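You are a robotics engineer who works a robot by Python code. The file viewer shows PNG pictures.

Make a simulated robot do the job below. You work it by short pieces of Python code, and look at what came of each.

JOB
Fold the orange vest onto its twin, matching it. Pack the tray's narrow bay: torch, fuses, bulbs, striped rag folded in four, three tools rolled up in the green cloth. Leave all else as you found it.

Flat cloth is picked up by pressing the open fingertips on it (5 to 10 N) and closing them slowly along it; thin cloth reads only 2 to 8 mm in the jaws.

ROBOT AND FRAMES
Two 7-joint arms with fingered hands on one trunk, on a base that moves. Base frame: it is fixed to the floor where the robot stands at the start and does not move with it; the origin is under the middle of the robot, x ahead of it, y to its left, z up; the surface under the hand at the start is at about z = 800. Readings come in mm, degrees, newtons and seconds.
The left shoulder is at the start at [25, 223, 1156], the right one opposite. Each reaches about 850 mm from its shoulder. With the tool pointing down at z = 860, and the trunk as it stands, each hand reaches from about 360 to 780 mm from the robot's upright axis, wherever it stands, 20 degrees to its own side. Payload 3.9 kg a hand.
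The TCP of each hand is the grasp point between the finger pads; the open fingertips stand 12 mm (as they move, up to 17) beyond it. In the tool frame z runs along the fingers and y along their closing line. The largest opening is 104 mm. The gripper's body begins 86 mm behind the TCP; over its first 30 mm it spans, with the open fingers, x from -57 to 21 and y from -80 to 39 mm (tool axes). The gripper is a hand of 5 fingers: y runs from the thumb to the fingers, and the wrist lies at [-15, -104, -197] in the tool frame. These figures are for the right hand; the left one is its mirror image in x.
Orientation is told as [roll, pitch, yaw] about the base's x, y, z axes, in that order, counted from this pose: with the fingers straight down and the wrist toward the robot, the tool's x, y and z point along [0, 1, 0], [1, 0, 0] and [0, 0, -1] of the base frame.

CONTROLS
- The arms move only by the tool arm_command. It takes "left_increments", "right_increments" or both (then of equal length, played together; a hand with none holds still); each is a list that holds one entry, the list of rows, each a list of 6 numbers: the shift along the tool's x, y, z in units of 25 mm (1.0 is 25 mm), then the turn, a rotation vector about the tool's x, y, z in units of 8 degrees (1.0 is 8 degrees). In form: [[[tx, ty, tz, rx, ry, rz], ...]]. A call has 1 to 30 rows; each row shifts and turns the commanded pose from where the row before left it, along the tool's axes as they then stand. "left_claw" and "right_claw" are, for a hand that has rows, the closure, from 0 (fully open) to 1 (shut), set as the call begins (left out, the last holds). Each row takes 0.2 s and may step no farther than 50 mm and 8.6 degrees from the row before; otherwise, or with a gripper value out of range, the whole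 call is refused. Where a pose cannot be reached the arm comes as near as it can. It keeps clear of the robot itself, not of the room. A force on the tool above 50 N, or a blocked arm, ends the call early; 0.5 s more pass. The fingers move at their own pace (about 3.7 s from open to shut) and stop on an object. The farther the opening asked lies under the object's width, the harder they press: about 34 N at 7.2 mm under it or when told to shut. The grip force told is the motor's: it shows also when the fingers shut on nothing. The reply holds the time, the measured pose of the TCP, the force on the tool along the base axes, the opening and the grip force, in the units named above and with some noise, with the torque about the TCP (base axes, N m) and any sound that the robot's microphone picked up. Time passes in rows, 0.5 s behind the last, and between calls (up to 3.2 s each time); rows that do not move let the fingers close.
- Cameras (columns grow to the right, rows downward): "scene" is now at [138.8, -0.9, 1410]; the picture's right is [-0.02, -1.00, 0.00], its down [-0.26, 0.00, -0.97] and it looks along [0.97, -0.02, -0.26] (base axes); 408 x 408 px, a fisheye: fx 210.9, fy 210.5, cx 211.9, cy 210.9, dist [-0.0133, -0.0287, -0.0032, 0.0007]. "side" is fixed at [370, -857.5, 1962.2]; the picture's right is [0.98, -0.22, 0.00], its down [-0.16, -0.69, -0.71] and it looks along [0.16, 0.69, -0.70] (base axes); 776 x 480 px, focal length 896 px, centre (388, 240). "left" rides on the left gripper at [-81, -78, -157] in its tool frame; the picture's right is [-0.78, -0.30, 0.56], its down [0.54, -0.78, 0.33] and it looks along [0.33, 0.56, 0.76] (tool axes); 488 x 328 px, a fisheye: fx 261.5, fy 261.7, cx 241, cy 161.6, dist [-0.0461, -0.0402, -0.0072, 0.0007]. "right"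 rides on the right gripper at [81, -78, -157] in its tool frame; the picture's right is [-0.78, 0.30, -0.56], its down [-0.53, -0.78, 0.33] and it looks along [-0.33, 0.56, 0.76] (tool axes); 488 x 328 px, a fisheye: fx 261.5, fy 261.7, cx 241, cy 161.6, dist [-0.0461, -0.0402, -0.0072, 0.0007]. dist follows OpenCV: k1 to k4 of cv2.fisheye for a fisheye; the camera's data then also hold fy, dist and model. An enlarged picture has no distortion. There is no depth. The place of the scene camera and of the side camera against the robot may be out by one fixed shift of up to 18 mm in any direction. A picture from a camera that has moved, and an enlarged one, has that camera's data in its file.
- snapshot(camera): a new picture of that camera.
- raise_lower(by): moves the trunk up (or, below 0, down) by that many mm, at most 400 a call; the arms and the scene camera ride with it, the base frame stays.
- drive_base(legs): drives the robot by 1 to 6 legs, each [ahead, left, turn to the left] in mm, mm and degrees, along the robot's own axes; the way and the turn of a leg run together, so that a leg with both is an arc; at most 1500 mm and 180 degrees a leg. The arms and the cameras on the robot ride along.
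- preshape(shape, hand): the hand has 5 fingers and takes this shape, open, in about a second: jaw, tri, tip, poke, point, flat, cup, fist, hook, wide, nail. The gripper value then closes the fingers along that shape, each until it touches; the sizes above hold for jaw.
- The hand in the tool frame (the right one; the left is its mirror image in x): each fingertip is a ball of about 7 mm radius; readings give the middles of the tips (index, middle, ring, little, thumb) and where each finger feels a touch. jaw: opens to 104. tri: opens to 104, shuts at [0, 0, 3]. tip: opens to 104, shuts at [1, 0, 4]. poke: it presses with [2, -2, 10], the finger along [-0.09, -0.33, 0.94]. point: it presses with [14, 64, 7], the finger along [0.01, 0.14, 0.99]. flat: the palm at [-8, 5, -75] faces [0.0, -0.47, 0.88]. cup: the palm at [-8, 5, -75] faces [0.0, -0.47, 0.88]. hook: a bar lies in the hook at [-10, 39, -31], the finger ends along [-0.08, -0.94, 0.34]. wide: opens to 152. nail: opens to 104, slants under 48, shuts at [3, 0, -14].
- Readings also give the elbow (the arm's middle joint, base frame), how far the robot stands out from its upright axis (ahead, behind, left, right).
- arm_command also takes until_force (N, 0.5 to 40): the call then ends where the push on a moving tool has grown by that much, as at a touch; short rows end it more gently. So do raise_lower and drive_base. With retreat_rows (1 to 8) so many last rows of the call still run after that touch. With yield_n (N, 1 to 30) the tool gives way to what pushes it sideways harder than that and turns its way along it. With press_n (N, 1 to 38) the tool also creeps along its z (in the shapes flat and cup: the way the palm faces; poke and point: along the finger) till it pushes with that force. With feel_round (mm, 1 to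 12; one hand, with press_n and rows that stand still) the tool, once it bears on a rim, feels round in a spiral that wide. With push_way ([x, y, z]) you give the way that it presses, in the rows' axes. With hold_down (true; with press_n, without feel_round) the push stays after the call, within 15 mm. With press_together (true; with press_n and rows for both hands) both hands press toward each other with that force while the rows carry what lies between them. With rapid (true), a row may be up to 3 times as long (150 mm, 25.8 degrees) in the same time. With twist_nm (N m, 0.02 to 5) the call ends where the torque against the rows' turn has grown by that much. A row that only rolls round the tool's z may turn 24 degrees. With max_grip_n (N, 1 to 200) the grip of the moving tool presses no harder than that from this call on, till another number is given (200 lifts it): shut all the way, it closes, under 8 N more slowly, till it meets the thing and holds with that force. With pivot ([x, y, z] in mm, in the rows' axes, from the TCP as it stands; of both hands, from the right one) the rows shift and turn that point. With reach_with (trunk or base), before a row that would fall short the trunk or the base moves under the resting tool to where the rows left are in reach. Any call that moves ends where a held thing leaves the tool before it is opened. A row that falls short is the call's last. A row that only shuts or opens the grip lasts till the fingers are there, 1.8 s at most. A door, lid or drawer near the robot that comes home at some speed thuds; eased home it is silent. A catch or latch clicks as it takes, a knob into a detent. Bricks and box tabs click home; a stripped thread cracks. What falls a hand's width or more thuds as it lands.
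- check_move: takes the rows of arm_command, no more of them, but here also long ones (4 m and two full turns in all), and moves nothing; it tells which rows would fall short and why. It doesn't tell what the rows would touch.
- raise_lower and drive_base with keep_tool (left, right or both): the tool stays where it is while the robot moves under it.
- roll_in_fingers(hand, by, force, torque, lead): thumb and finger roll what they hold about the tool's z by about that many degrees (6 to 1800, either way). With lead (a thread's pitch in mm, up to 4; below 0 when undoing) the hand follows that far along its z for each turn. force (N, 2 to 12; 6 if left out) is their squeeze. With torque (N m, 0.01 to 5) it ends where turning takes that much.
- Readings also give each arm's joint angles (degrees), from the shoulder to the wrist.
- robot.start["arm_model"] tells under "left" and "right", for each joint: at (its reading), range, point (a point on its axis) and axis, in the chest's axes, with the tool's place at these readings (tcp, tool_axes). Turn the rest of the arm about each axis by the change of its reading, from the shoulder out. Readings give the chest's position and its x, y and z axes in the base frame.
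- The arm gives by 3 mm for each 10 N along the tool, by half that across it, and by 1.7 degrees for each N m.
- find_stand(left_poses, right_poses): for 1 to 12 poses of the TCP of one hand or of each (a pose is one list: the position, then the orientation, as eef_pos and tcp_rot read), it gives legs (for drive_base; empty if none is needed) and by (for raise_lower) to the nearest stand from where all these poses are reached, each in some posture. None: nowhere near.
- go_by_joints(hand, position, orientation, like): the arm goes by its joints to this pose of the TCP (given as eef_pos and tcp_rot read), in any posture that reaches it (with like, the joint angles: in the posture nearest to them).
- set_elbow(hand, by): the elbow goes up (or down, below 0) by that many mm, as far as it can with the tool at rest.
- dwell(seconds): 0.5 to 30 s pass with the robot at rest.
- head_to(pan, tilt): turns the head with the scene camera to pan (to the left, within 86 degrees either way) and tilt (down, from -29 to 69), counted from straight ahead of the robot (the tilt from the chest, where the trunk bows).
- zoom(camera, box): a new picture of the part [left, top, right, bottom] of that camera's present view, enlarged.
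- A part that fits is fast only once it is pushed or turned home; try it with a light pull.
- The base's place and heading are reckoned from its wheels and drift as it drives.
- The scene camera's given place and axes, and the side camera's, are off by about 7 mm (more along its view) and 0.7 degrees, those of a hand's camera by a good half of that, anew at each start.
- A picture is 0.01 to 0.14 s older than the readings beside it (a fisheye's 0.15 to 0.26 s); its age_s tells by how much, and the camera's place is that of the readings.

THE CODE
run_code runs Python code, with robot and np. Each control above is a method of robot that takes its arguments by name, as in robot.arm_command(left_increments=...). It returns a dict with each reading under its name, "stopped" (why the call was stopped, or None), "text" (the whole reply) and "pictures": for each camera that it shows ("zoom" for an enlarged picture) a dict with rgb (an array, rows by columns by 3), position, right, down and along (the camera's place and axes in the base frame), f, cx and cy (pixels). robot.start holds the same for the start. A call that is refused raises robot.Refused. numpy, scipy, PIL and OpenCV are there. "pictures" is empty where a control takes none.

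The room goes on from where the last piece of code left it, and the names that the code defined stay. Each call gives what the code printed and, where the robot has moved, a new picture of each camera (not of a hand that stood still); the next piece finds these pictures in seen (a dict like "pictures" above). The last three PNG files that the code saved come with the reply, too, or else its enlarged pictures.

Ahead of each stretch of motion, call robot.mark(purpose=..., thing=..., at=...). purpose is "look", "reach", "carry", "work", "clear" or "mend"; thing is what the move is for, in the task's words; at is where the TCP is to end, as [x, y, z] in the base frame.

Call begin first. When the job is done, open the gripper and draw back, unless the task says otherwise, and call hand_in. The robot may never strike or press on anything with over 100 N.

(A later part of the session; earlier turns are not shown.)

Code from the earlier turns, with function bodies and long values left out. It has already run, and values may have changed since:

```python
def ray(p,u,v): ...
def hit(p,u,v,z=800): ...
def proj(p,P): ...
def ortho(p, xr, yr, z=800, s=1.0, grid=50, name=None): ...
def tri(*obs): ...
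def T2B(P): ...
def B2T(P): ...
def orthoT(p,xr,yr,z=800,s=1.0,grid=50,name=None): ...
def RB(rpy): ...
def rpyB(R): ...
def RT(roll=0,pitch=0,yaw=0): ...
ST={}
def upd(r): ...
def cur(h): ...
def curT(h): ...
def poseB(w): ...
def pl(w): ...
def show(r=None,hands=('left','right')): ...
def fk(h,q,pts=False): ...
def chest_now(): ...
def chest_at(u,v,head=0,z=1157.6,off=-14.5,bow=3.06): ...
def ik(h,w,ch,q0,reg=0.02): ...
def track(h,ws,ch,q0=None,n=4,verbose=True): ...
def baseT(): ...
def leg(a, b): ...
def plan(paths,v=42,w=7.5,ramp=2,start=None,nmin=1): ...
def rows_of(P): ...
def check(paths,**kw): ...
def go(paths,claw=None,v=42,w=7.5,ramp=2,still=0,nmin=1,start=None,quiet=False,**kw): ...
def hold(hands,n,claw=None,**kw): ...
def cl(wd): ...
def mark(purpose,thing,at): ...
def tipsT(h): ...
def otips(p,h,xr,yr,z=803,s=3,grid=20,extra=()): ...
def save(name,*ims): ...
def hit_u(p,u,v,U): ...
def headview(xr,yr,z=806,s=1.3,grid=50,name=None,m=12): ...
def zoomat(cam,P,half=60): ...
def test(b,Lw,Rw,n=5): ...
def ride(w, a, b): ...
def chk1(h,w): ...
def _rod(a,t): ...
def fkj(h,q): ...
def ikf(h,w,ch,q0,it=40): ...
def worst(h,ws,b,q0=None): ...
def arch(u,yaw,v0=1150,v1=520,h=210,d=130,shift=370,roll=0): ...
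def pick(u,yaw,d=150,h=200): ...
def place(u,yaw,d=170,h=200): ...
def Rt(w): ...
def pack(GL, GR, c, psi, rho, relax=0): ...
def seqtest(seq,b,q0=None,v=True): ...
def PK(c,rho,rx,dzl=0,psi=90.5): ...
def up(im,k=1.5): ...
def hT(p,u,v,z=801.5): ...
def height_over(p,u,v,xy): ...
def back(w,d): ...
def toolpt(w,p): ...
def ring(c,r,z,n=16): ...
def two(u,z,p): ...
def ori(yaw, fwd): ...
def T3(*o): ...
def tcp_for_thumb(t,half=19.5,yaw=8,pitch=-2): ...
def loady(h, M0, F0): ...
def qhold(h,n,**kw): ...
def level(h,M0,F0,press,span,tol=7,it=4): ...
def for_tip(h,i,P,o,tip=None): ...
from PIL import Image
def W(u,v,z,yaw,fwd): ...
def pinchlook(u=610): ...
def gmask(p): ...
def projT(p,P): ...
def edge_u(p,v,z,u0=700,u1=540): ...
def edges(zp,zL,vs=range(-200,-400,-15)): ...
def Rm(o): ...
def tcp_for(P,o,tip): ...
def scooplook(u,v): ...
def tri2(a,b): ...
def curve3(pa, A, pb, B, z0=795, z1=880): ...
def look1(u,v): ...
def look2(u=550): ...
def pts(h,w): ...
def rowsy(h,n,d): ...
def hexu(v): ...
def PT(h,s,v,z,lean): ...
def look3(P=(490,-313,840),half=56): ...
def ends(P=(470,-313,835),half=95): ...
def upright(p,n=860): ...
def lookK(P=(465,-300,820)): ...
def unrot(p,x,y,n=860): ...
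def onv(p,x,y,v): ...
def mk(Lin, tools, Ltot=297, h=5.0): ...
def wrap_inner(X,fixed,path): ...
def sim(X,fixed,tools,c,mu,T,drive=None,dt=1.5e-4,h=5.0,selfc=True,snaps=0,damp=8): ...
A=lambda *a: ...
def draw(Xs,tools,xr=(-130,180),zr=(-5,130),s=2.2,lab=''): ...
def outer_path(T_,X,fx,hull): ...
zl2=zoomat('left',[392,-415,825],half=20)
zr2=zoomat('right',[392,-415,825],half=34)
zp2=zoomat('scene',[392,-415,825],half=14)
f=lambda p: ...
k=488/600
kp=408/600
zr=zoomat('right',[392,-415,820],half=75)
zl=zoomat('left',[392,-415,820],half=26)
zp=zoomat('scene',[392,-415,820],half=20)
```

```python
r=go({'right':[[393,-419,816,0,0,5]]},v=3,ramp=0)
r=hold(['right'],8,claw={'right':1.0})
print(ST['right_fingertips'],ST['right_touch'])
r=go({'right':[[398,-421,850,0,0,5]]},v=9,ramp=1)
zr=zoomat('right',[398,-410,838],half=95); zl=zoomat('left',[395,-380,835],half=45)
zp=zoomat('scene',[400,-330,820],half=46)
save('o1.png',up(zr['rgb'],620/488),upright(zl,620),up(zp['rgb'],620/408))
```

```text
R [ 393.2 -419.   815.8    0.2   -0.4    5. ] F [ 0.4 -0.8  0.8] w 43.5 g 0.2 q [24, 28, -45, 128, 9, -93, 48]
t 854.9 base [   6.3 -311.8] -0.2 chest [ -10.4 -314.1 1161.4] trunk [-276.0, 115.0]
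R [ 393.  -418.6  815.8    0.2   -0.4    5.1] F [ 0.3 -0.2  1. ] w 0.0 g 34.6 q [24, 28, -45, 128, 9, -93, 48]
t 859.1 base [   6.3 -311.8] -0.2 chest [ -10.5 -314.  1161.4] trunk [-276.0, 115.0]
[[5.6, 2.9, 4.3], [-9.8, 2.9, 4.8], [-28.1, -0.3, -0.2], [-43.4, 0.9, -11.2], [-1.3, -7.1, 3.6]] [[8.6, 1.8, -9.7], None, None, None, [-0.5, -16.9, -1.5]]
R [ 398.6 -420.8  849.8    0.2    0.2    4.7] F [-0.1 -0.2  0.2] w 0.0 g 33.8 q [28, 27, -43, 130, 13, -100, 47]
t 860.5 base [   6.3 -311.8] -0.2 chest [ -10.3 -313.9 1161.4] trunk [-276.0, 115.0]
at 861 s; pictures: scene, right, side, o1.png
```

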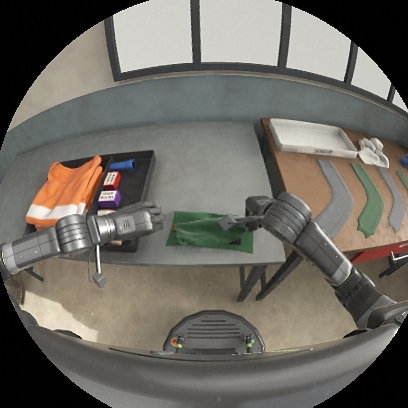

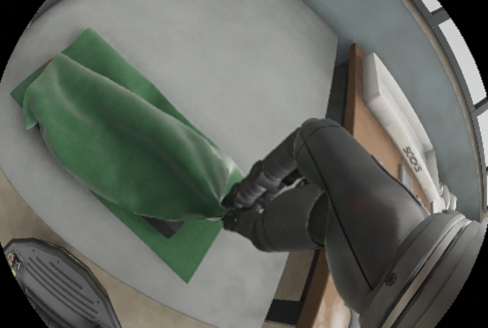

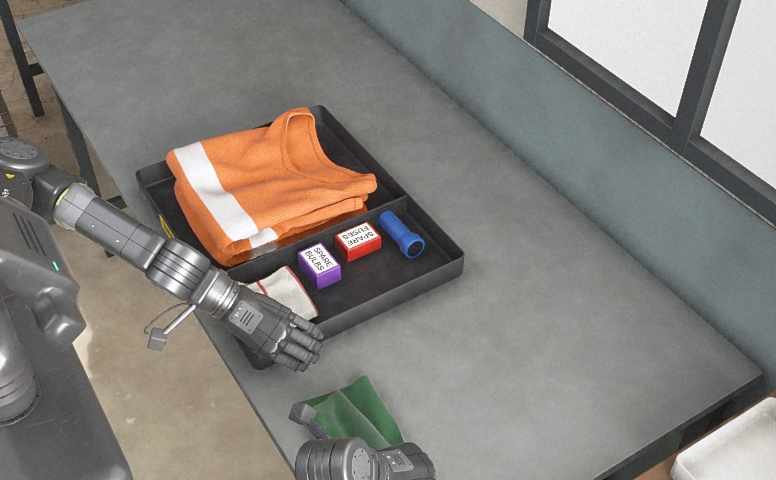

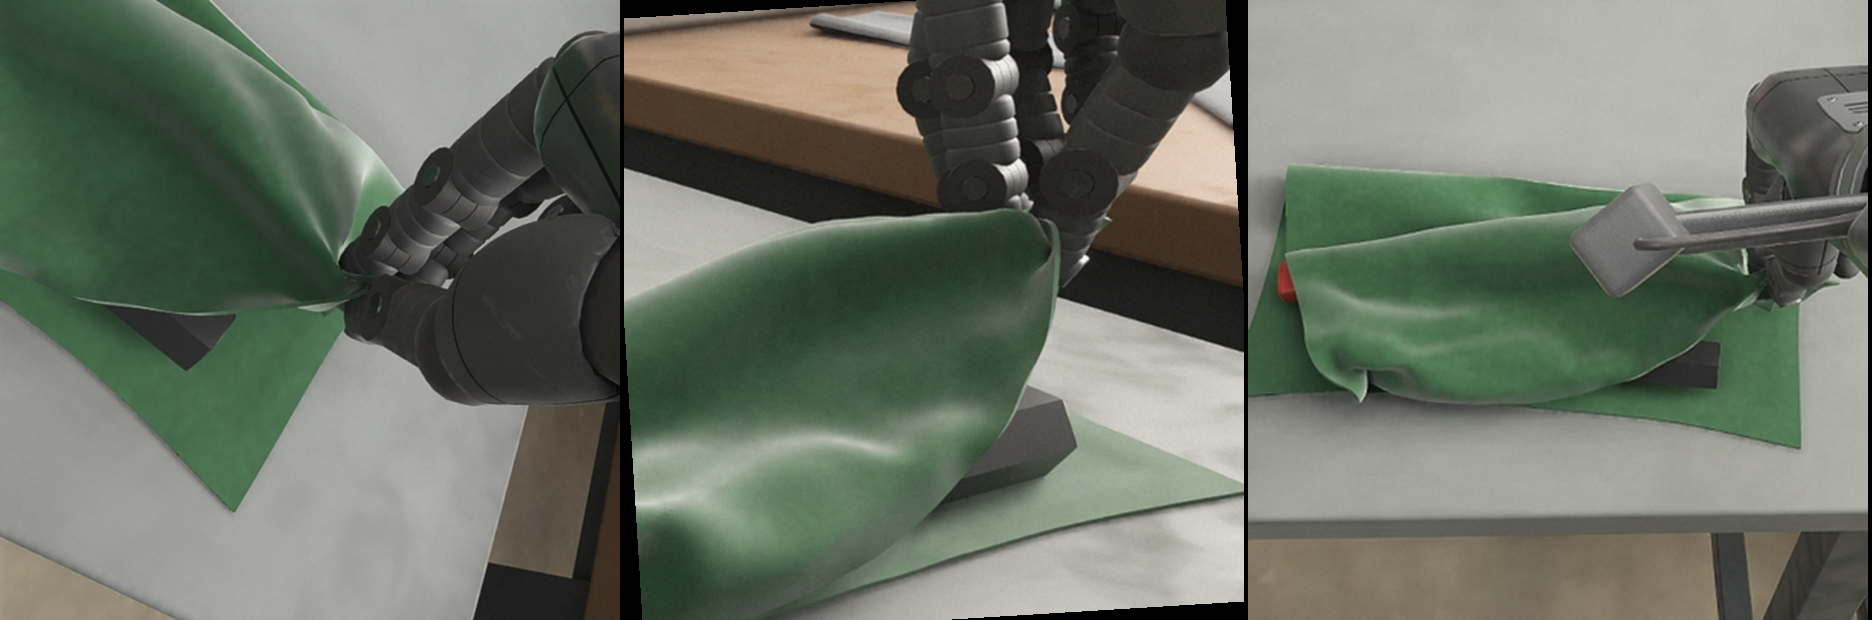

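```python
mark('mend','green cloth, open the far flap',[612,-445,835])
P=[[445,-424,925,0,0,4],[525,-432,945,0,0,2],[590,-440,895,0,0,0],[608,-443,845,0,0,0]]
c=check({'right':P},v=26)
r=go({'right':P},v=26)
zp=zoomat('scene',[490,-313,805],half=58)
a=orthoT(zp,(320,680),(-490,-160),z=803,s=2.6,grid=20)
pr=robot.snapshot(camera='right')['pictures']['right']; pl_=robot.snapshot(camera='left')['pictures']['left']
save('o1.png',a,up(zp['rgb'],936/408))
save('o2.png',up(pl_['rgb'],1.7),up(pr['rgb'],1.7))
```

```text
15 rows; every row is in reach
right fingertips at the last pose, as now bent (base frame): [[718.0, -221.0, 841.0], [723.0, -236.0, 840.0], [726.0, -254.0, 845.0], [731.0, -268.0, 857.0], [711.0, -231.0, 841.0]]
R [ 607.7 -442.7  845.5   -0.2    0.1    0. ] F [-0.3  0.1  0.4] w 0.0 g 34.4 q [48, 16, -38, 84, 18, -81, 34]
t 864.6 base [   6.3 -311.8] -0.2 chest [  -9.4 -313.8 1161.5] trunk [-276.0, 115.0]
at 865 s; pictures: scene, right, side, o1.png, o2.png
```

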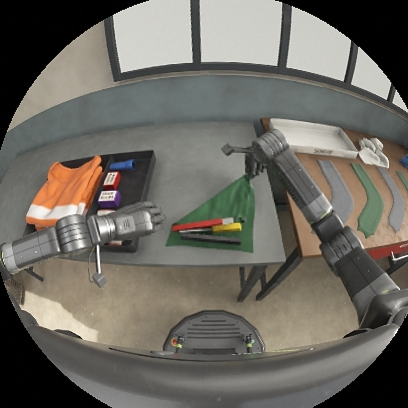

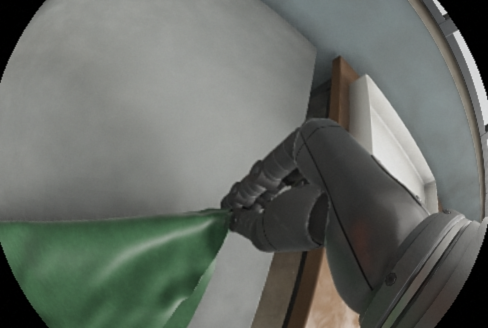

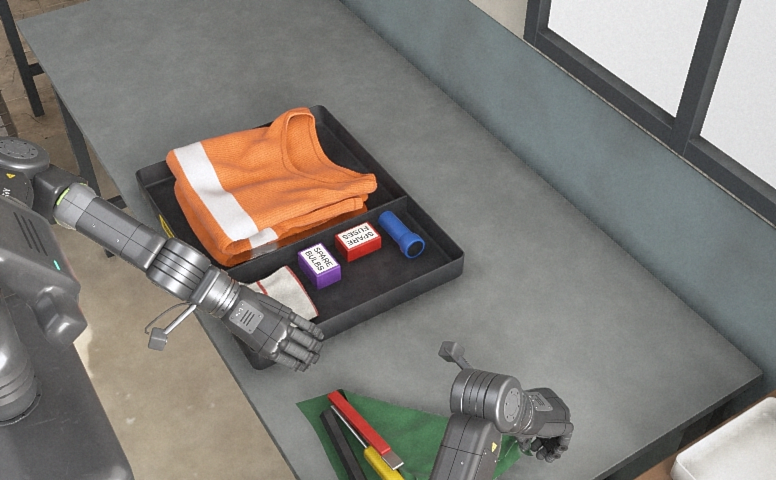

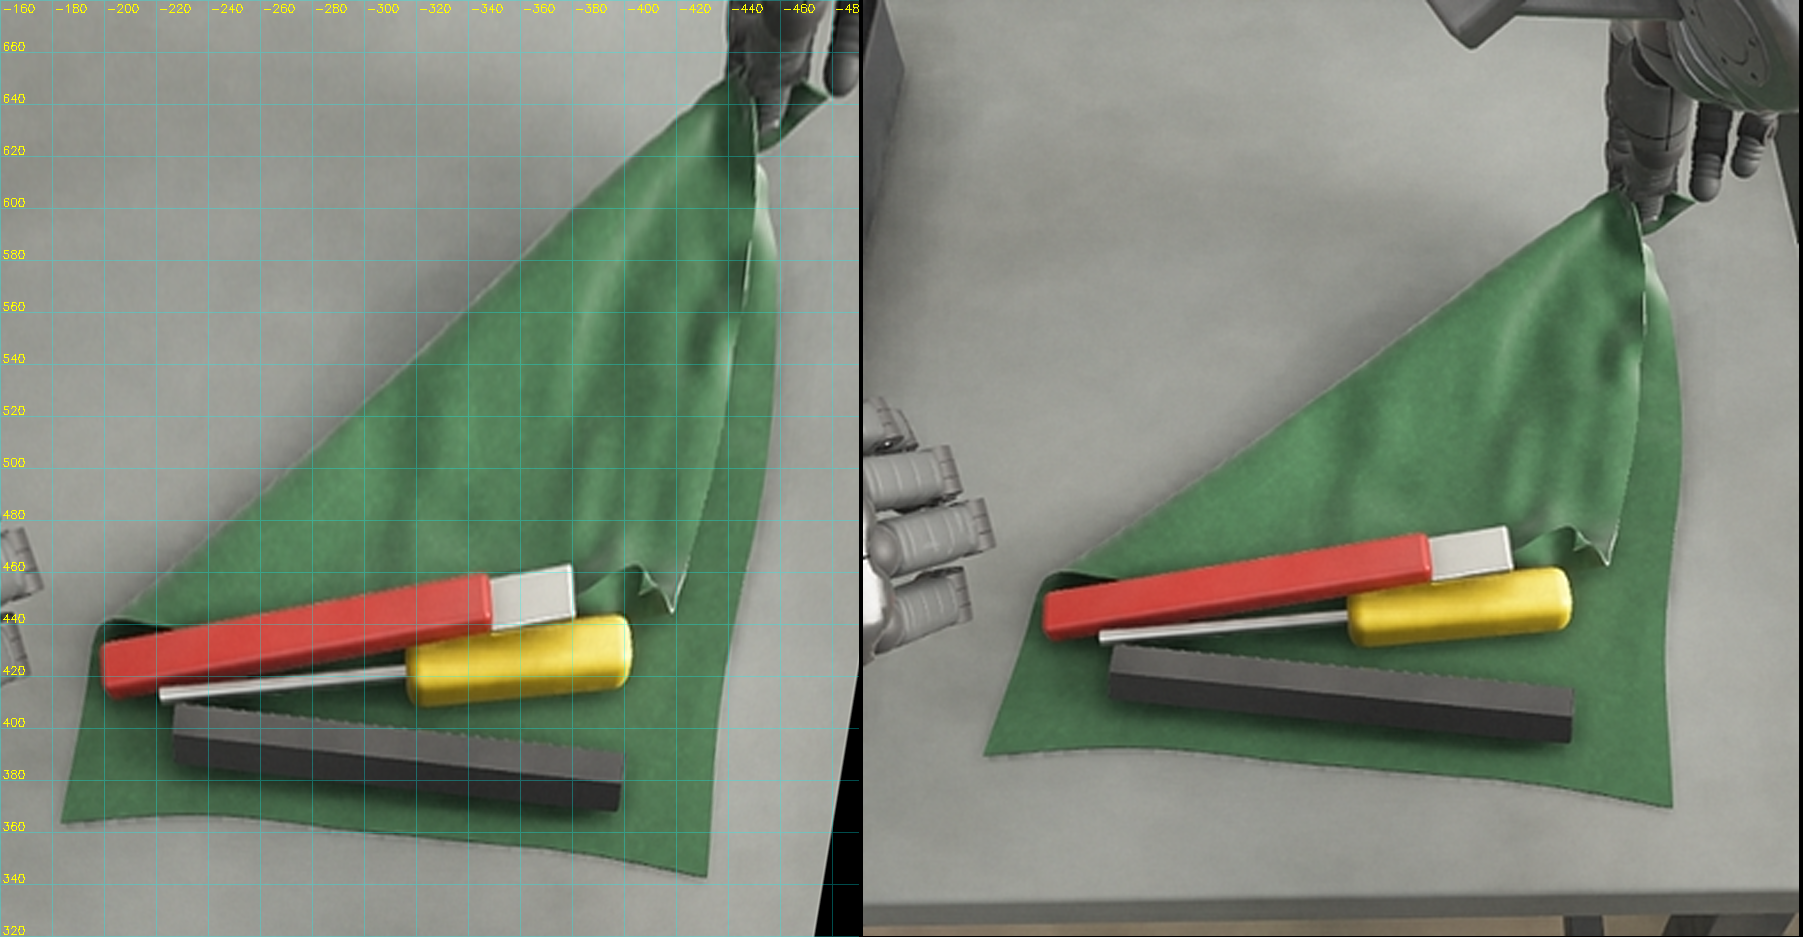

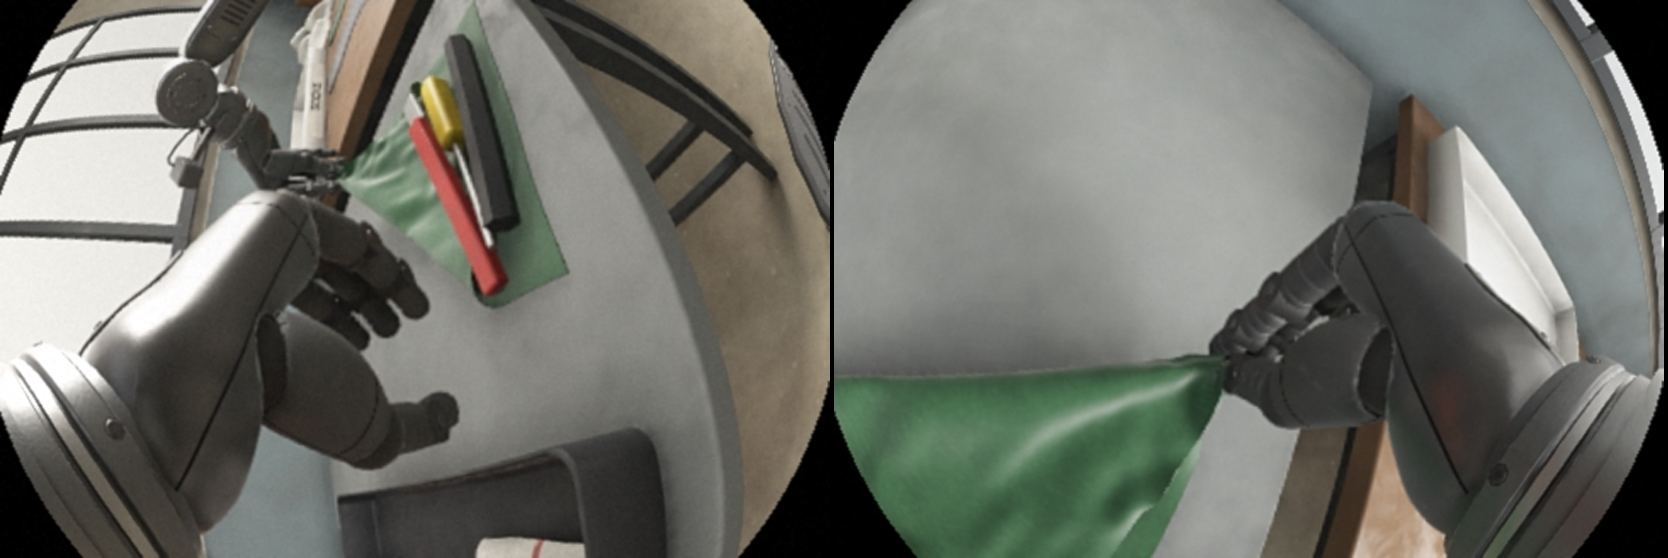

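```python
print(curT('left'),curT('right'),baseT())
```

```text
[ 389.  -147.9  877.6   35.1   -6.9  -80.3] [ 607.7 -442.7  845.5   -0.2    0.1    0. ] [   6.3 -311.8   -0.2]
at 865 s; pictures: none, as the robot has not moved
```

```python
zp=zoomat('scene',[490,-313,810],half=60)
im=orthoT(zp,(320,690),(-500,-130),z=803,s=2.4,grid=50)
Image.fromarray(im).save('o1.png')
pl_=robot.snapshot(camera='left')['pictures']['left'];pr=robot.snapshot(camera='right')['pictures']['right']
save('o2.png',up(pl_['rgb'],1.7),up(pr['rgb'],1.7))
zs=zoomat('side',[490,-320,825],half=75)
Image.fromarray(zs['rgb']).resize((1164,720),Image.LANCZOS).save('o3.png')
```

```text
at 865 s; pictures: o1.png, o2.png, o3.png
```

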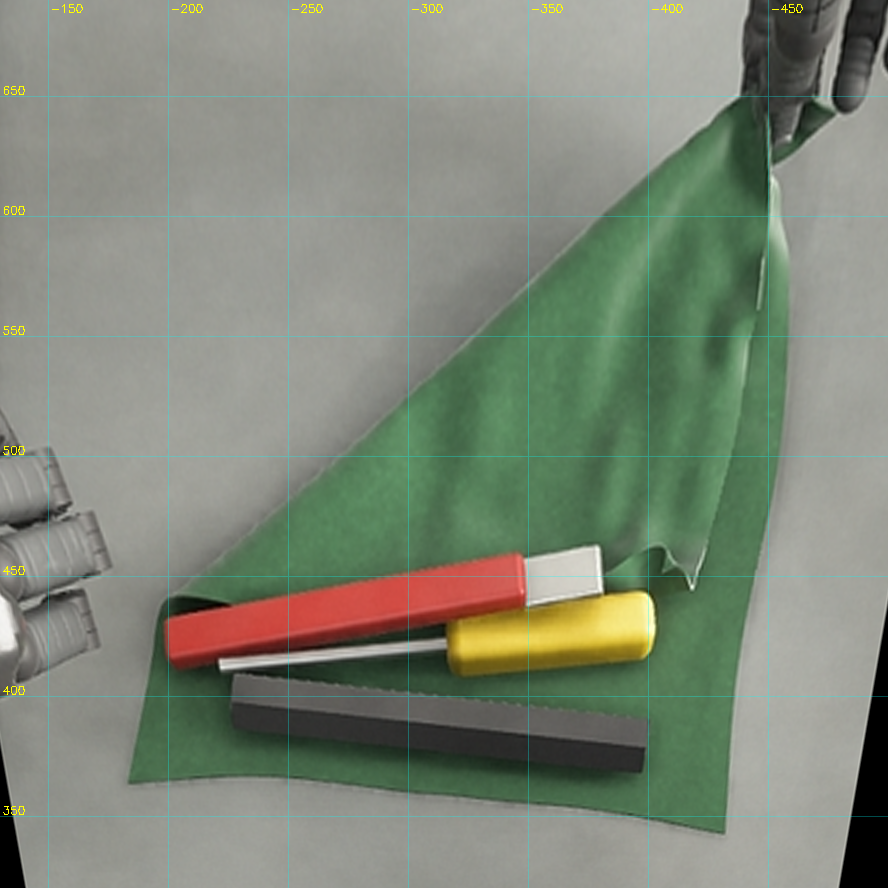

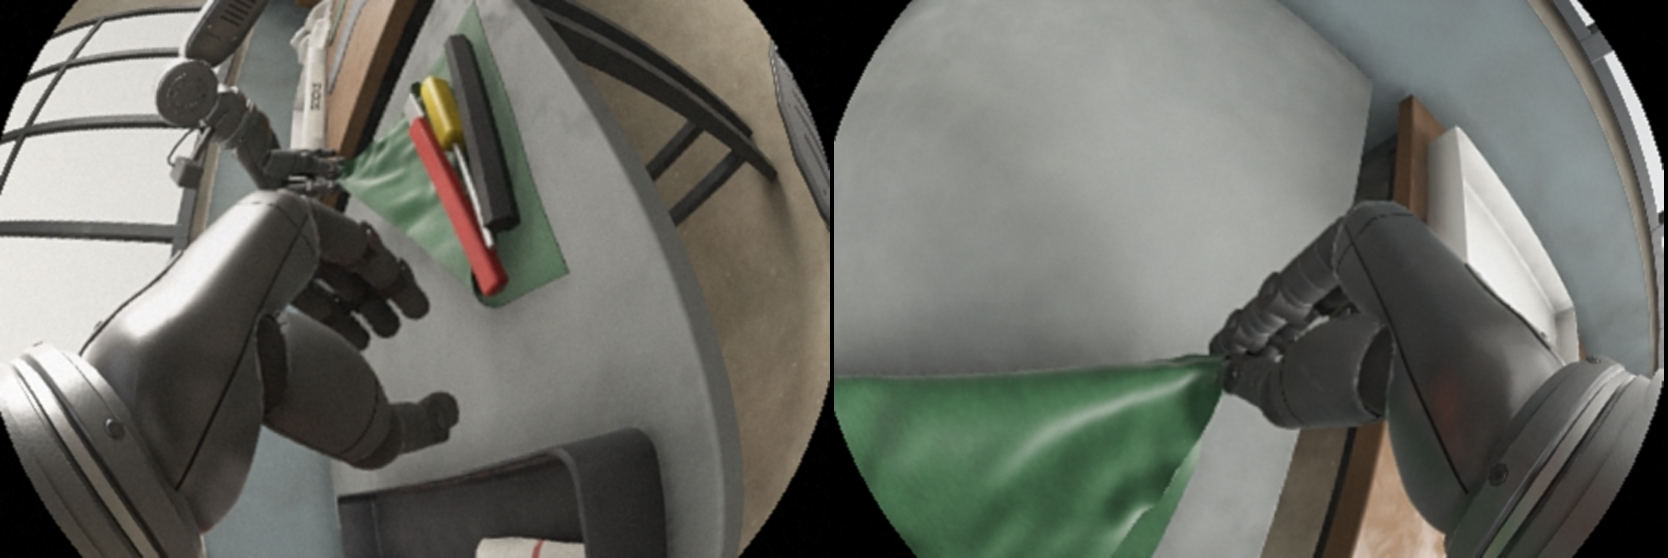

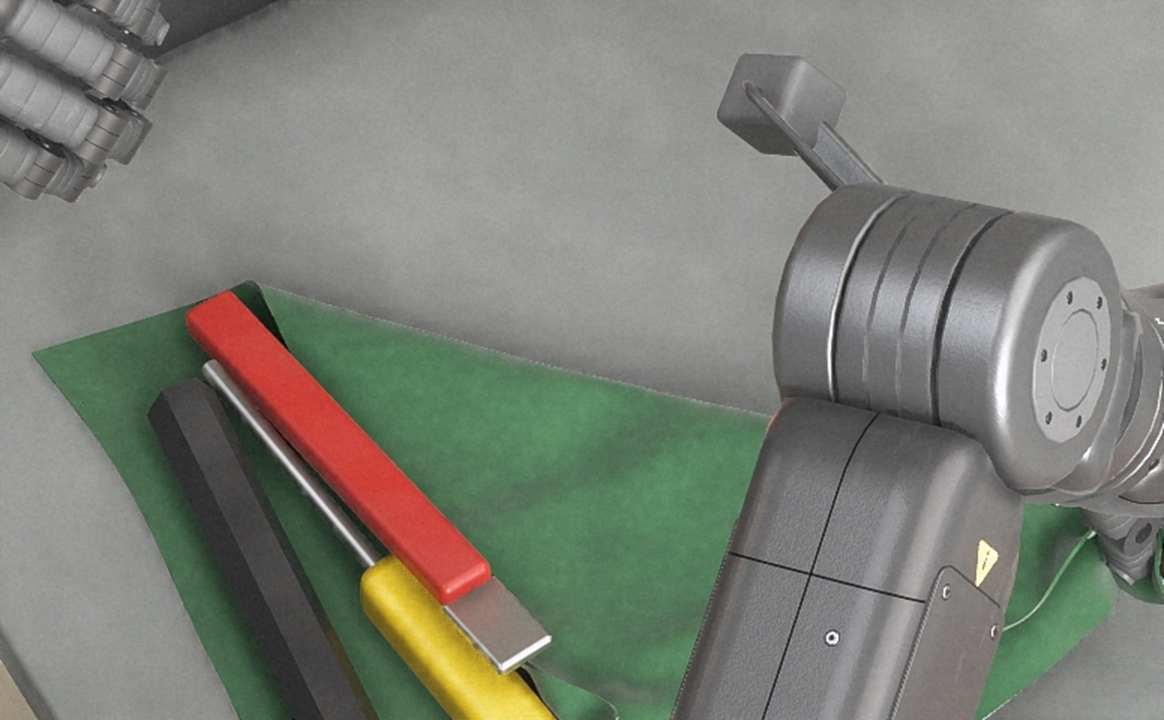

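```python
z1=zoomat('scene',[455,-400,810],half=20)
z2=zoomat('left',[455,-400,810],half=32)
z3=zoomat('side',[450,-370,810],half=36)
save('o1.png',np.array(Image.fromarray(z1['rgb']).resize((800,800),Image.LANCZOS)),upright(z2,800))
Image.fromarray(z3['rgb']).resize((1164,720),Image.LANCZOS).save('o2.png')
z4=zoomat('left',[440,-230,810],half=50)
Image.fromarray(upright(z4,800)).save('o3.png')
print(z1['rgb'].shape,z2['rgb'].shape)
```

```text
(408, 408, 3) (488, 488, 3)
at 865 s; pictures: o1.png, o2.png, o3.png
```

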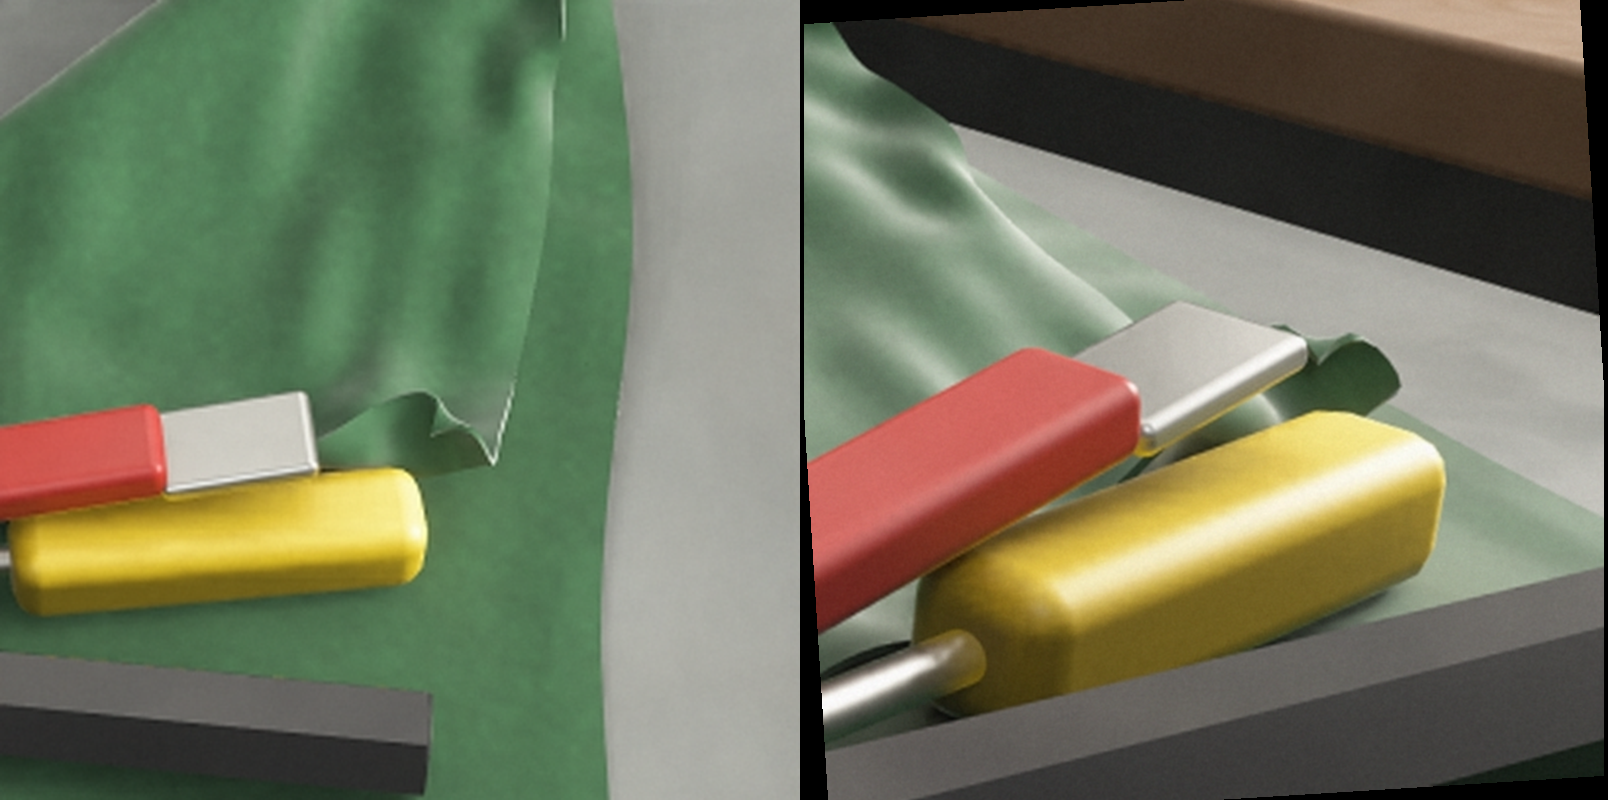

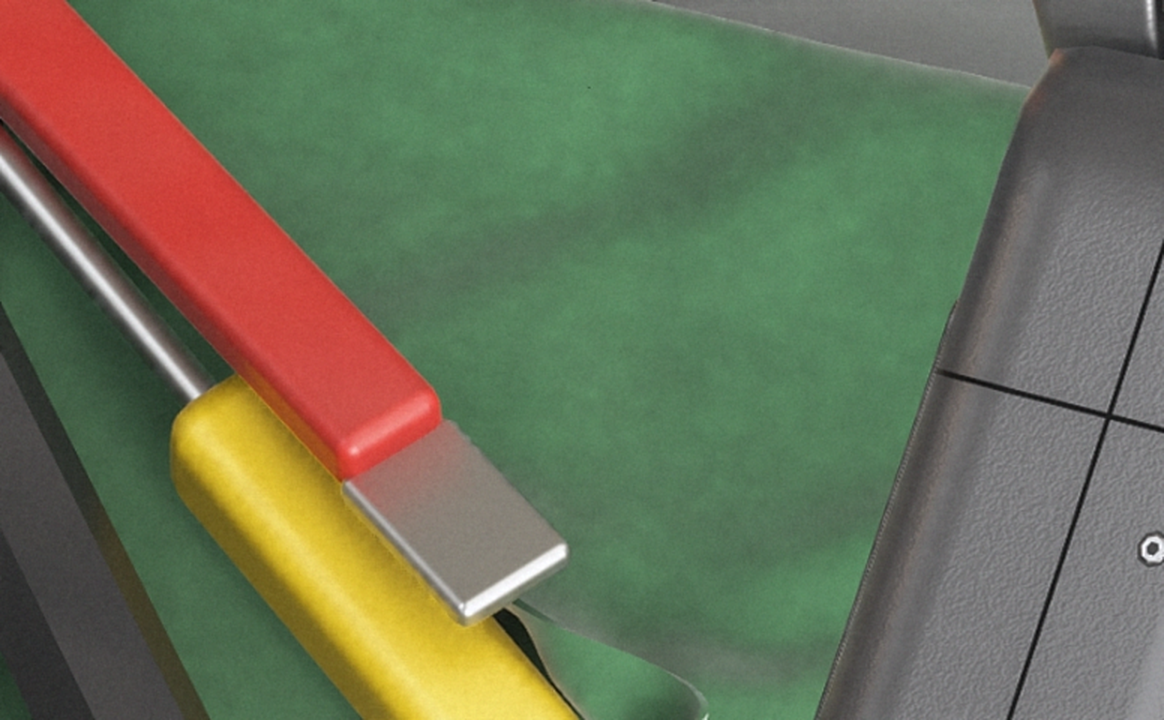

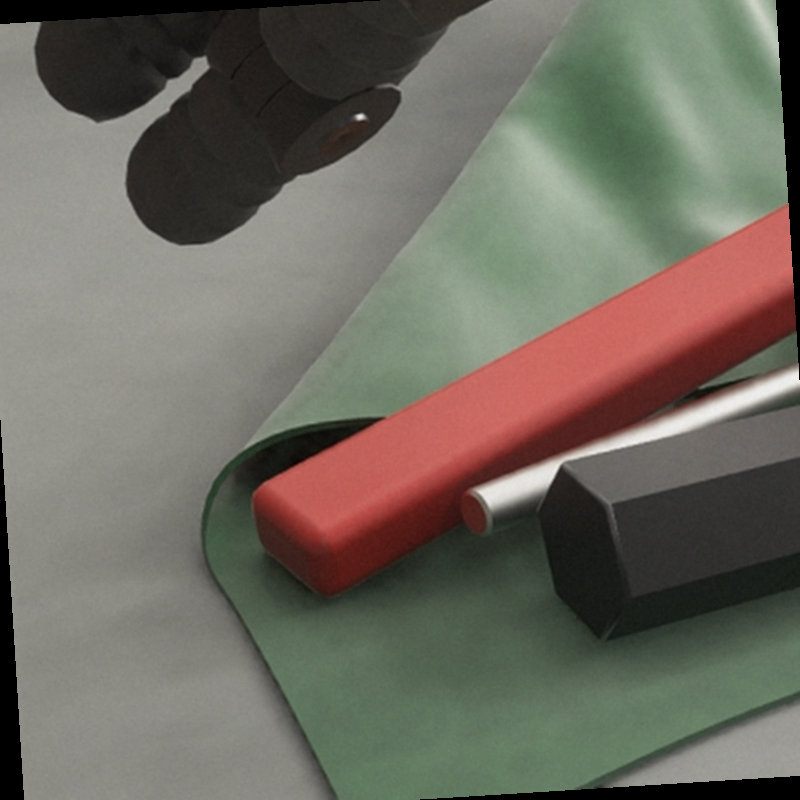

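```python
def unup(p,x,y,n=800):
    zv=np.array([0,0,1.]); a=np.radians(np.degrees(np.arctan2(np.dot(zv,p['right']),-np.dot(zv,p['down']))))
    dx,dy=x-n/2,y-n/2
    # PIL rotate(a) is counter-clockwise: inverse
    X=np.cos(a)*dx-np.sin(a)*dy; Y=np.sin(a)*dx+np.cos(a)*dy
    s=p['rgb'].shape[0]/n
    return (p,(X+n/2)*s,(Y+n/2)*s)
def sc(p,x,y,n): s=p['rgb'].shape[1]/n; return (p,x*s,y*s)
print('blade near',T3(sc(z1,317,470,800),unup(z2,501,342)))
print('blade far',T3(sc(z1,305,394,800),unup(z2,376,303)))
print('body near top',T3(sc(z1,160,484,800),unup(z2,333,385)))
print('body far top',T3(sc(z1,155,406,800),unup(z2,226,348)))
print('corner tip',T3(sc(z1,494,465,800),unup(z2,596,385)))
print('corner peak',T3(sc(z1,437,397,800),unup(z2,549,334)))
z5=zoomat('scene',[420,-250,810],half=24)
save('o1.png',np.array(Image.fromarray(z5['rgb']).resize((800,800),Image.LANCZOS)),upright(z4,800))
```

```text
blade near (array([ 420.9, -377.3,  835.9]), array([1.7, 1.7]))
blade far (array([ 438.9, -376.1,  835.9]), array([1.7, 1.7]))
body near top (array([ 419. , -345.7,  836. ]), array([0.5, 0.5]))
body far top (array([ 436.4, -345.7,  835.9]), array([1.4, 1.4]))
corner tip (array([ 432. , -415.7,  819.2]), array([1.9, 1.9]))
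corner peak (array([ 437.3, -404.8,  829.7]), array([6., 6.]))
at 865 s; pictures: o1.png
```

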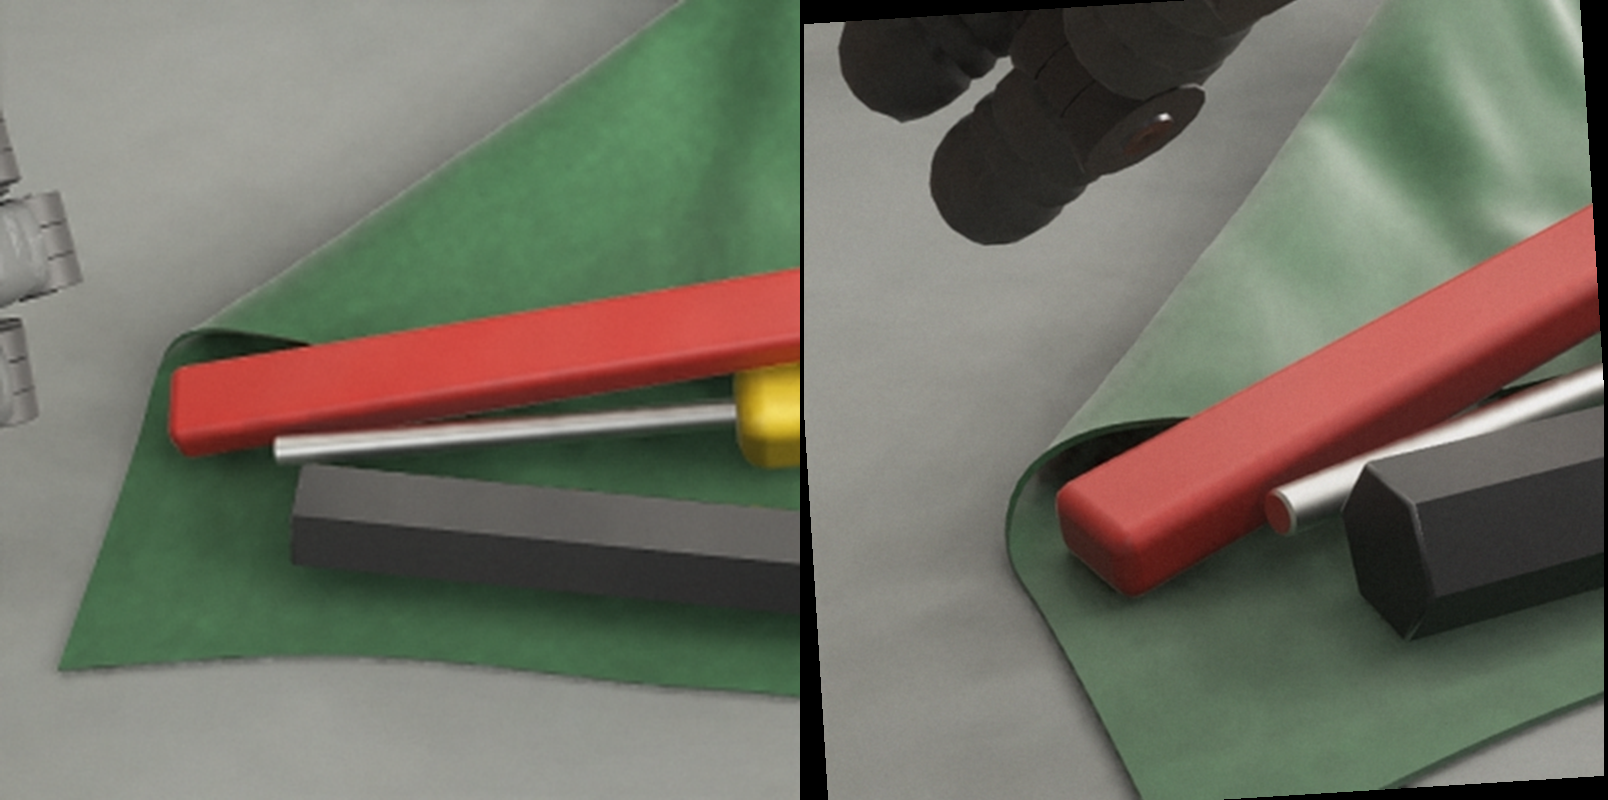

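```python
print('butt near top',T3(sc(z5,180,440,800),unup(z4,330,540)))
print('butt far top',T3(sc(z5,178,370,800),unup(z4,258,488)))
print('shaft tip',T3(sc(z5,276,450,800),unup(z4,474,512)))
print('hex top near',T3(sc(z5,293,517,800),unup(z4,610,502)))
print('hex top far',T3(sc(z5,304,464,800),unup(z4,566,462)))
print('hex mid near',T3(sc(z5,293,563,800),unup(z4,630,597)))
print('near-left corner',hT(z5,*sc(z5,60,668,800)[1:],802) if True else '')
```

```text
butt near top (array([ 412.7, -202.6,  807.2]), array([0.1, 0.1]))
butt far top (array([ 429. , -200.6,  807.4]), array([0.3, 0.3]))
shaft tip (array([ 409.6, -222.8,  807.3]), array([0.8, 0.8]))
hex top near (array([ 388.8, -229.1,  817.7]), array([0.7, 0.7]))
hex top far (array([ 400.4, -230.5,  817.5]), array([1.1, 1.1]))
hex mid near (array([ 383.7, -228.4,  807.2]), array([1.1, 1.1]))
near-left corner [ 364.7 -183.2  802. ]
at 865 s; pictures: none, as the robot has not moved
```

```python
mark('mend','green cloth, lay the far-right corner down',[624,-449,818])
r=go({'right':[[620,-447,830,0,0,0],[624,-449,818,0,0,0]]},v=12,ramp=1)
r=hold(['right'],3,claw={'right':cl(34)})
print(check({'right':[[634,-452,845,0,0,0],[600,-450,885,0,0,12],[470,-420,890,0,0,40],[442,-415,868,0,0,45]]}))['text'] if False else None
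r=go({'right':[[636,-453,832,0,0,0],[636,-453,868,0,0,3]]},v=14,ramp=1)
zp=zoomat('scene',[520,-380,810],half=45)
Image.fromarray(zp['rgb']).resize((900,900),Image.LANCZOS).save('o1.png')
z2=zoomat('left',[560,-430,810],half=45)
Image.fromarray(upright(z2,800)).save('o2.png')
```

```text
R [ 623.4 -449.3  818.1   -0.2    0.1    0. ] F [-0.8  0.2  0.2] w 0.0 g 34.0 q [48, 15, -38, 78, 18, -75, 32]
t 865.8 base [   6.3 -311.8] -0.2 chest [  -9.5 -313.8 1161.5] trunk [-276.0, 115.0]
R [ 623.7 -449.5  818.3   -0.2    0.     0. ] F [ 0.  -0.2  0.3] w 36.1 g 0.1 q [48, 15, -38, 78, 18, -75, 32]
t 867.1 base [   6.3 -311.8] -0.2 chest [  -9.4 -313.8 1161.5] trunk [-276.0, 115.0]
R [ 636.4 -452.8  867.5    0.2   -0.1    2.9] F [0.  0.1 0.4] w 36.1 g 0.1 q [53, 16, -36, 78, 22, -79, 28]
t 868.6 base [   6.3 -311.8] -0.2 chest [  -9.2 -313.8 1161.5] trunk [-276.0, 115.0]
at 869 s; pictures: scene, right, side, o1.png, o2.png
```

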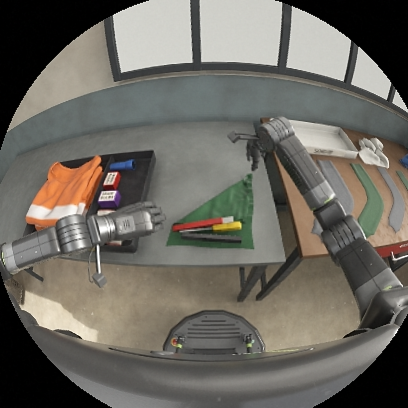

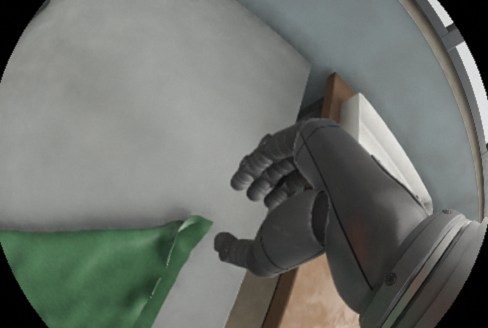

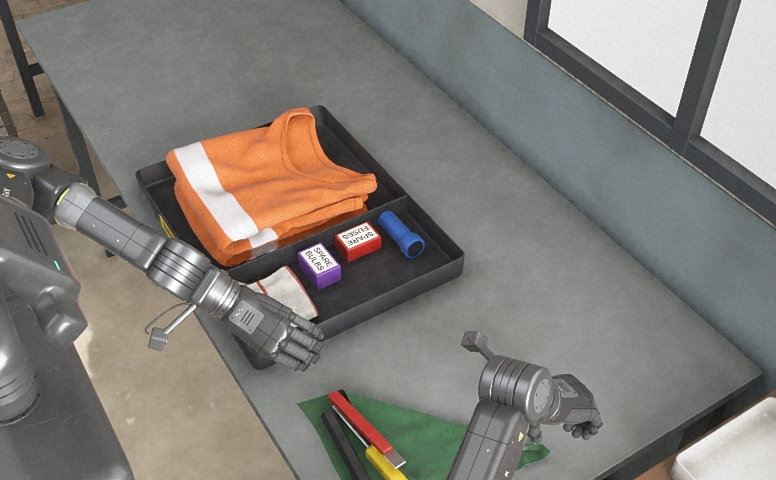

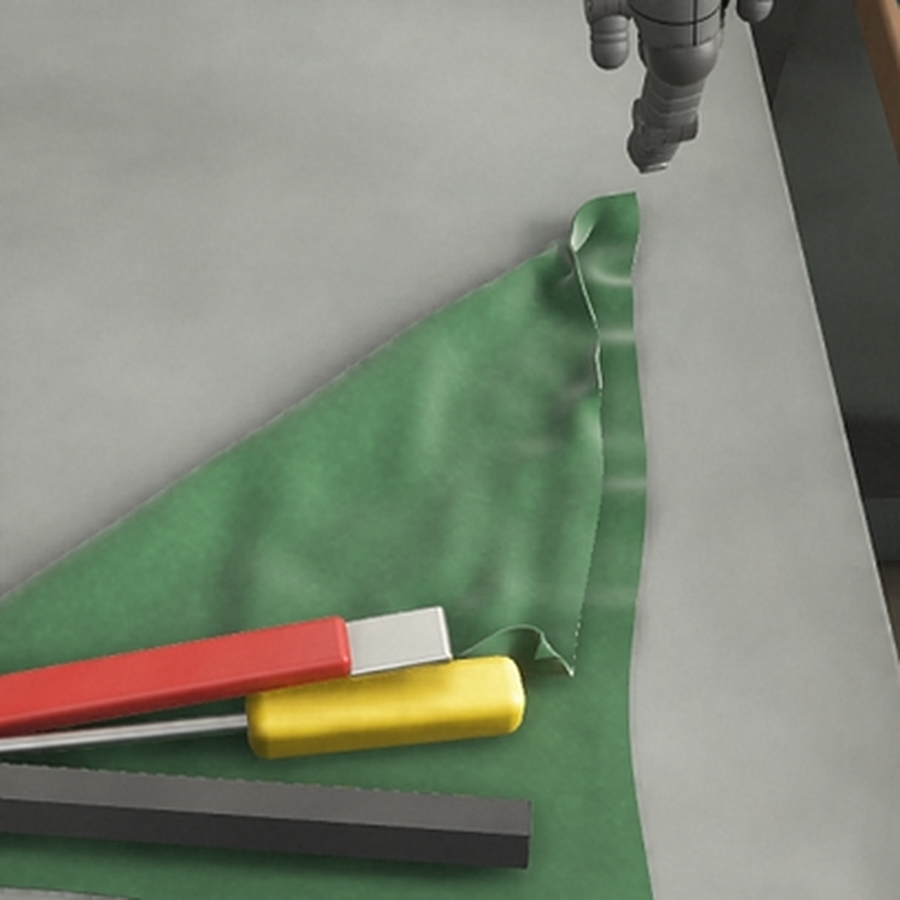

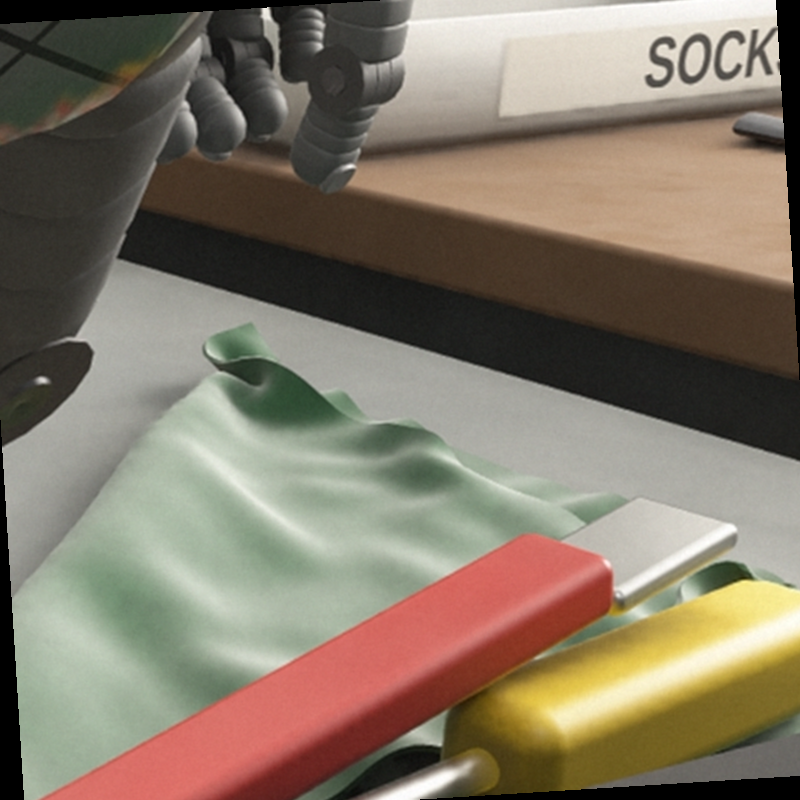

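```python
mark('mend','green cloth, curled far-left corner',[442,-412,820])
path={'right':[[600,-446,880,0,0,12],[480,-420,880,0,0,40],[442,-414,856,0,0,45]]}
check(path)
r=go(path,v=40)
z1=zoomat('scene',[440,-405,815],half=20)
z2=zoomat('left',[440,-405,815],half=32)
z3=zoomat('right',[440,-405,815],half=60)
save('o1.png',np.array(Image.fromarray(z1['rgb']).resize((800,800),Image.LANCZOS)),upright(z2,800))
Image.fromarray(upright(z3,800)).save('o2.png')
print(tipsT('right'))
```

```text
9 rows; every row is in reach
right fingertips at the last pose, as now bent (base frame): [[556.0, -229.0, 851.0], [571.0, -237.0, 851.0], [585.0, -244.0, 855.0], [600.0, -249.0, 867.0], [539.0, -276.0, 852.0]]
R [ 441.9 -414.8  855.1   -0.1    0.    45.1] F [-0.1  0.1  0.5] w 36.1 g 0.0 q [35, 32, -38, 116, 46, -80, 5]
t 871.7 base [   6.3 -311.8] -0.2 chest [ -10.  -314.2 1161.4] trunk [-276.0, 115.0]
[[ 454.6 -393.5  851.2]
 [ 466.8 -405.4  850.7]
 [ 478.6 -416.5  855.3]
 [ 491.1 -426.8  866.8]
 [ 424.5 -432.4  852.1]]
at 872 s; pictures: scene, right, side, o1.png, o2.png
```

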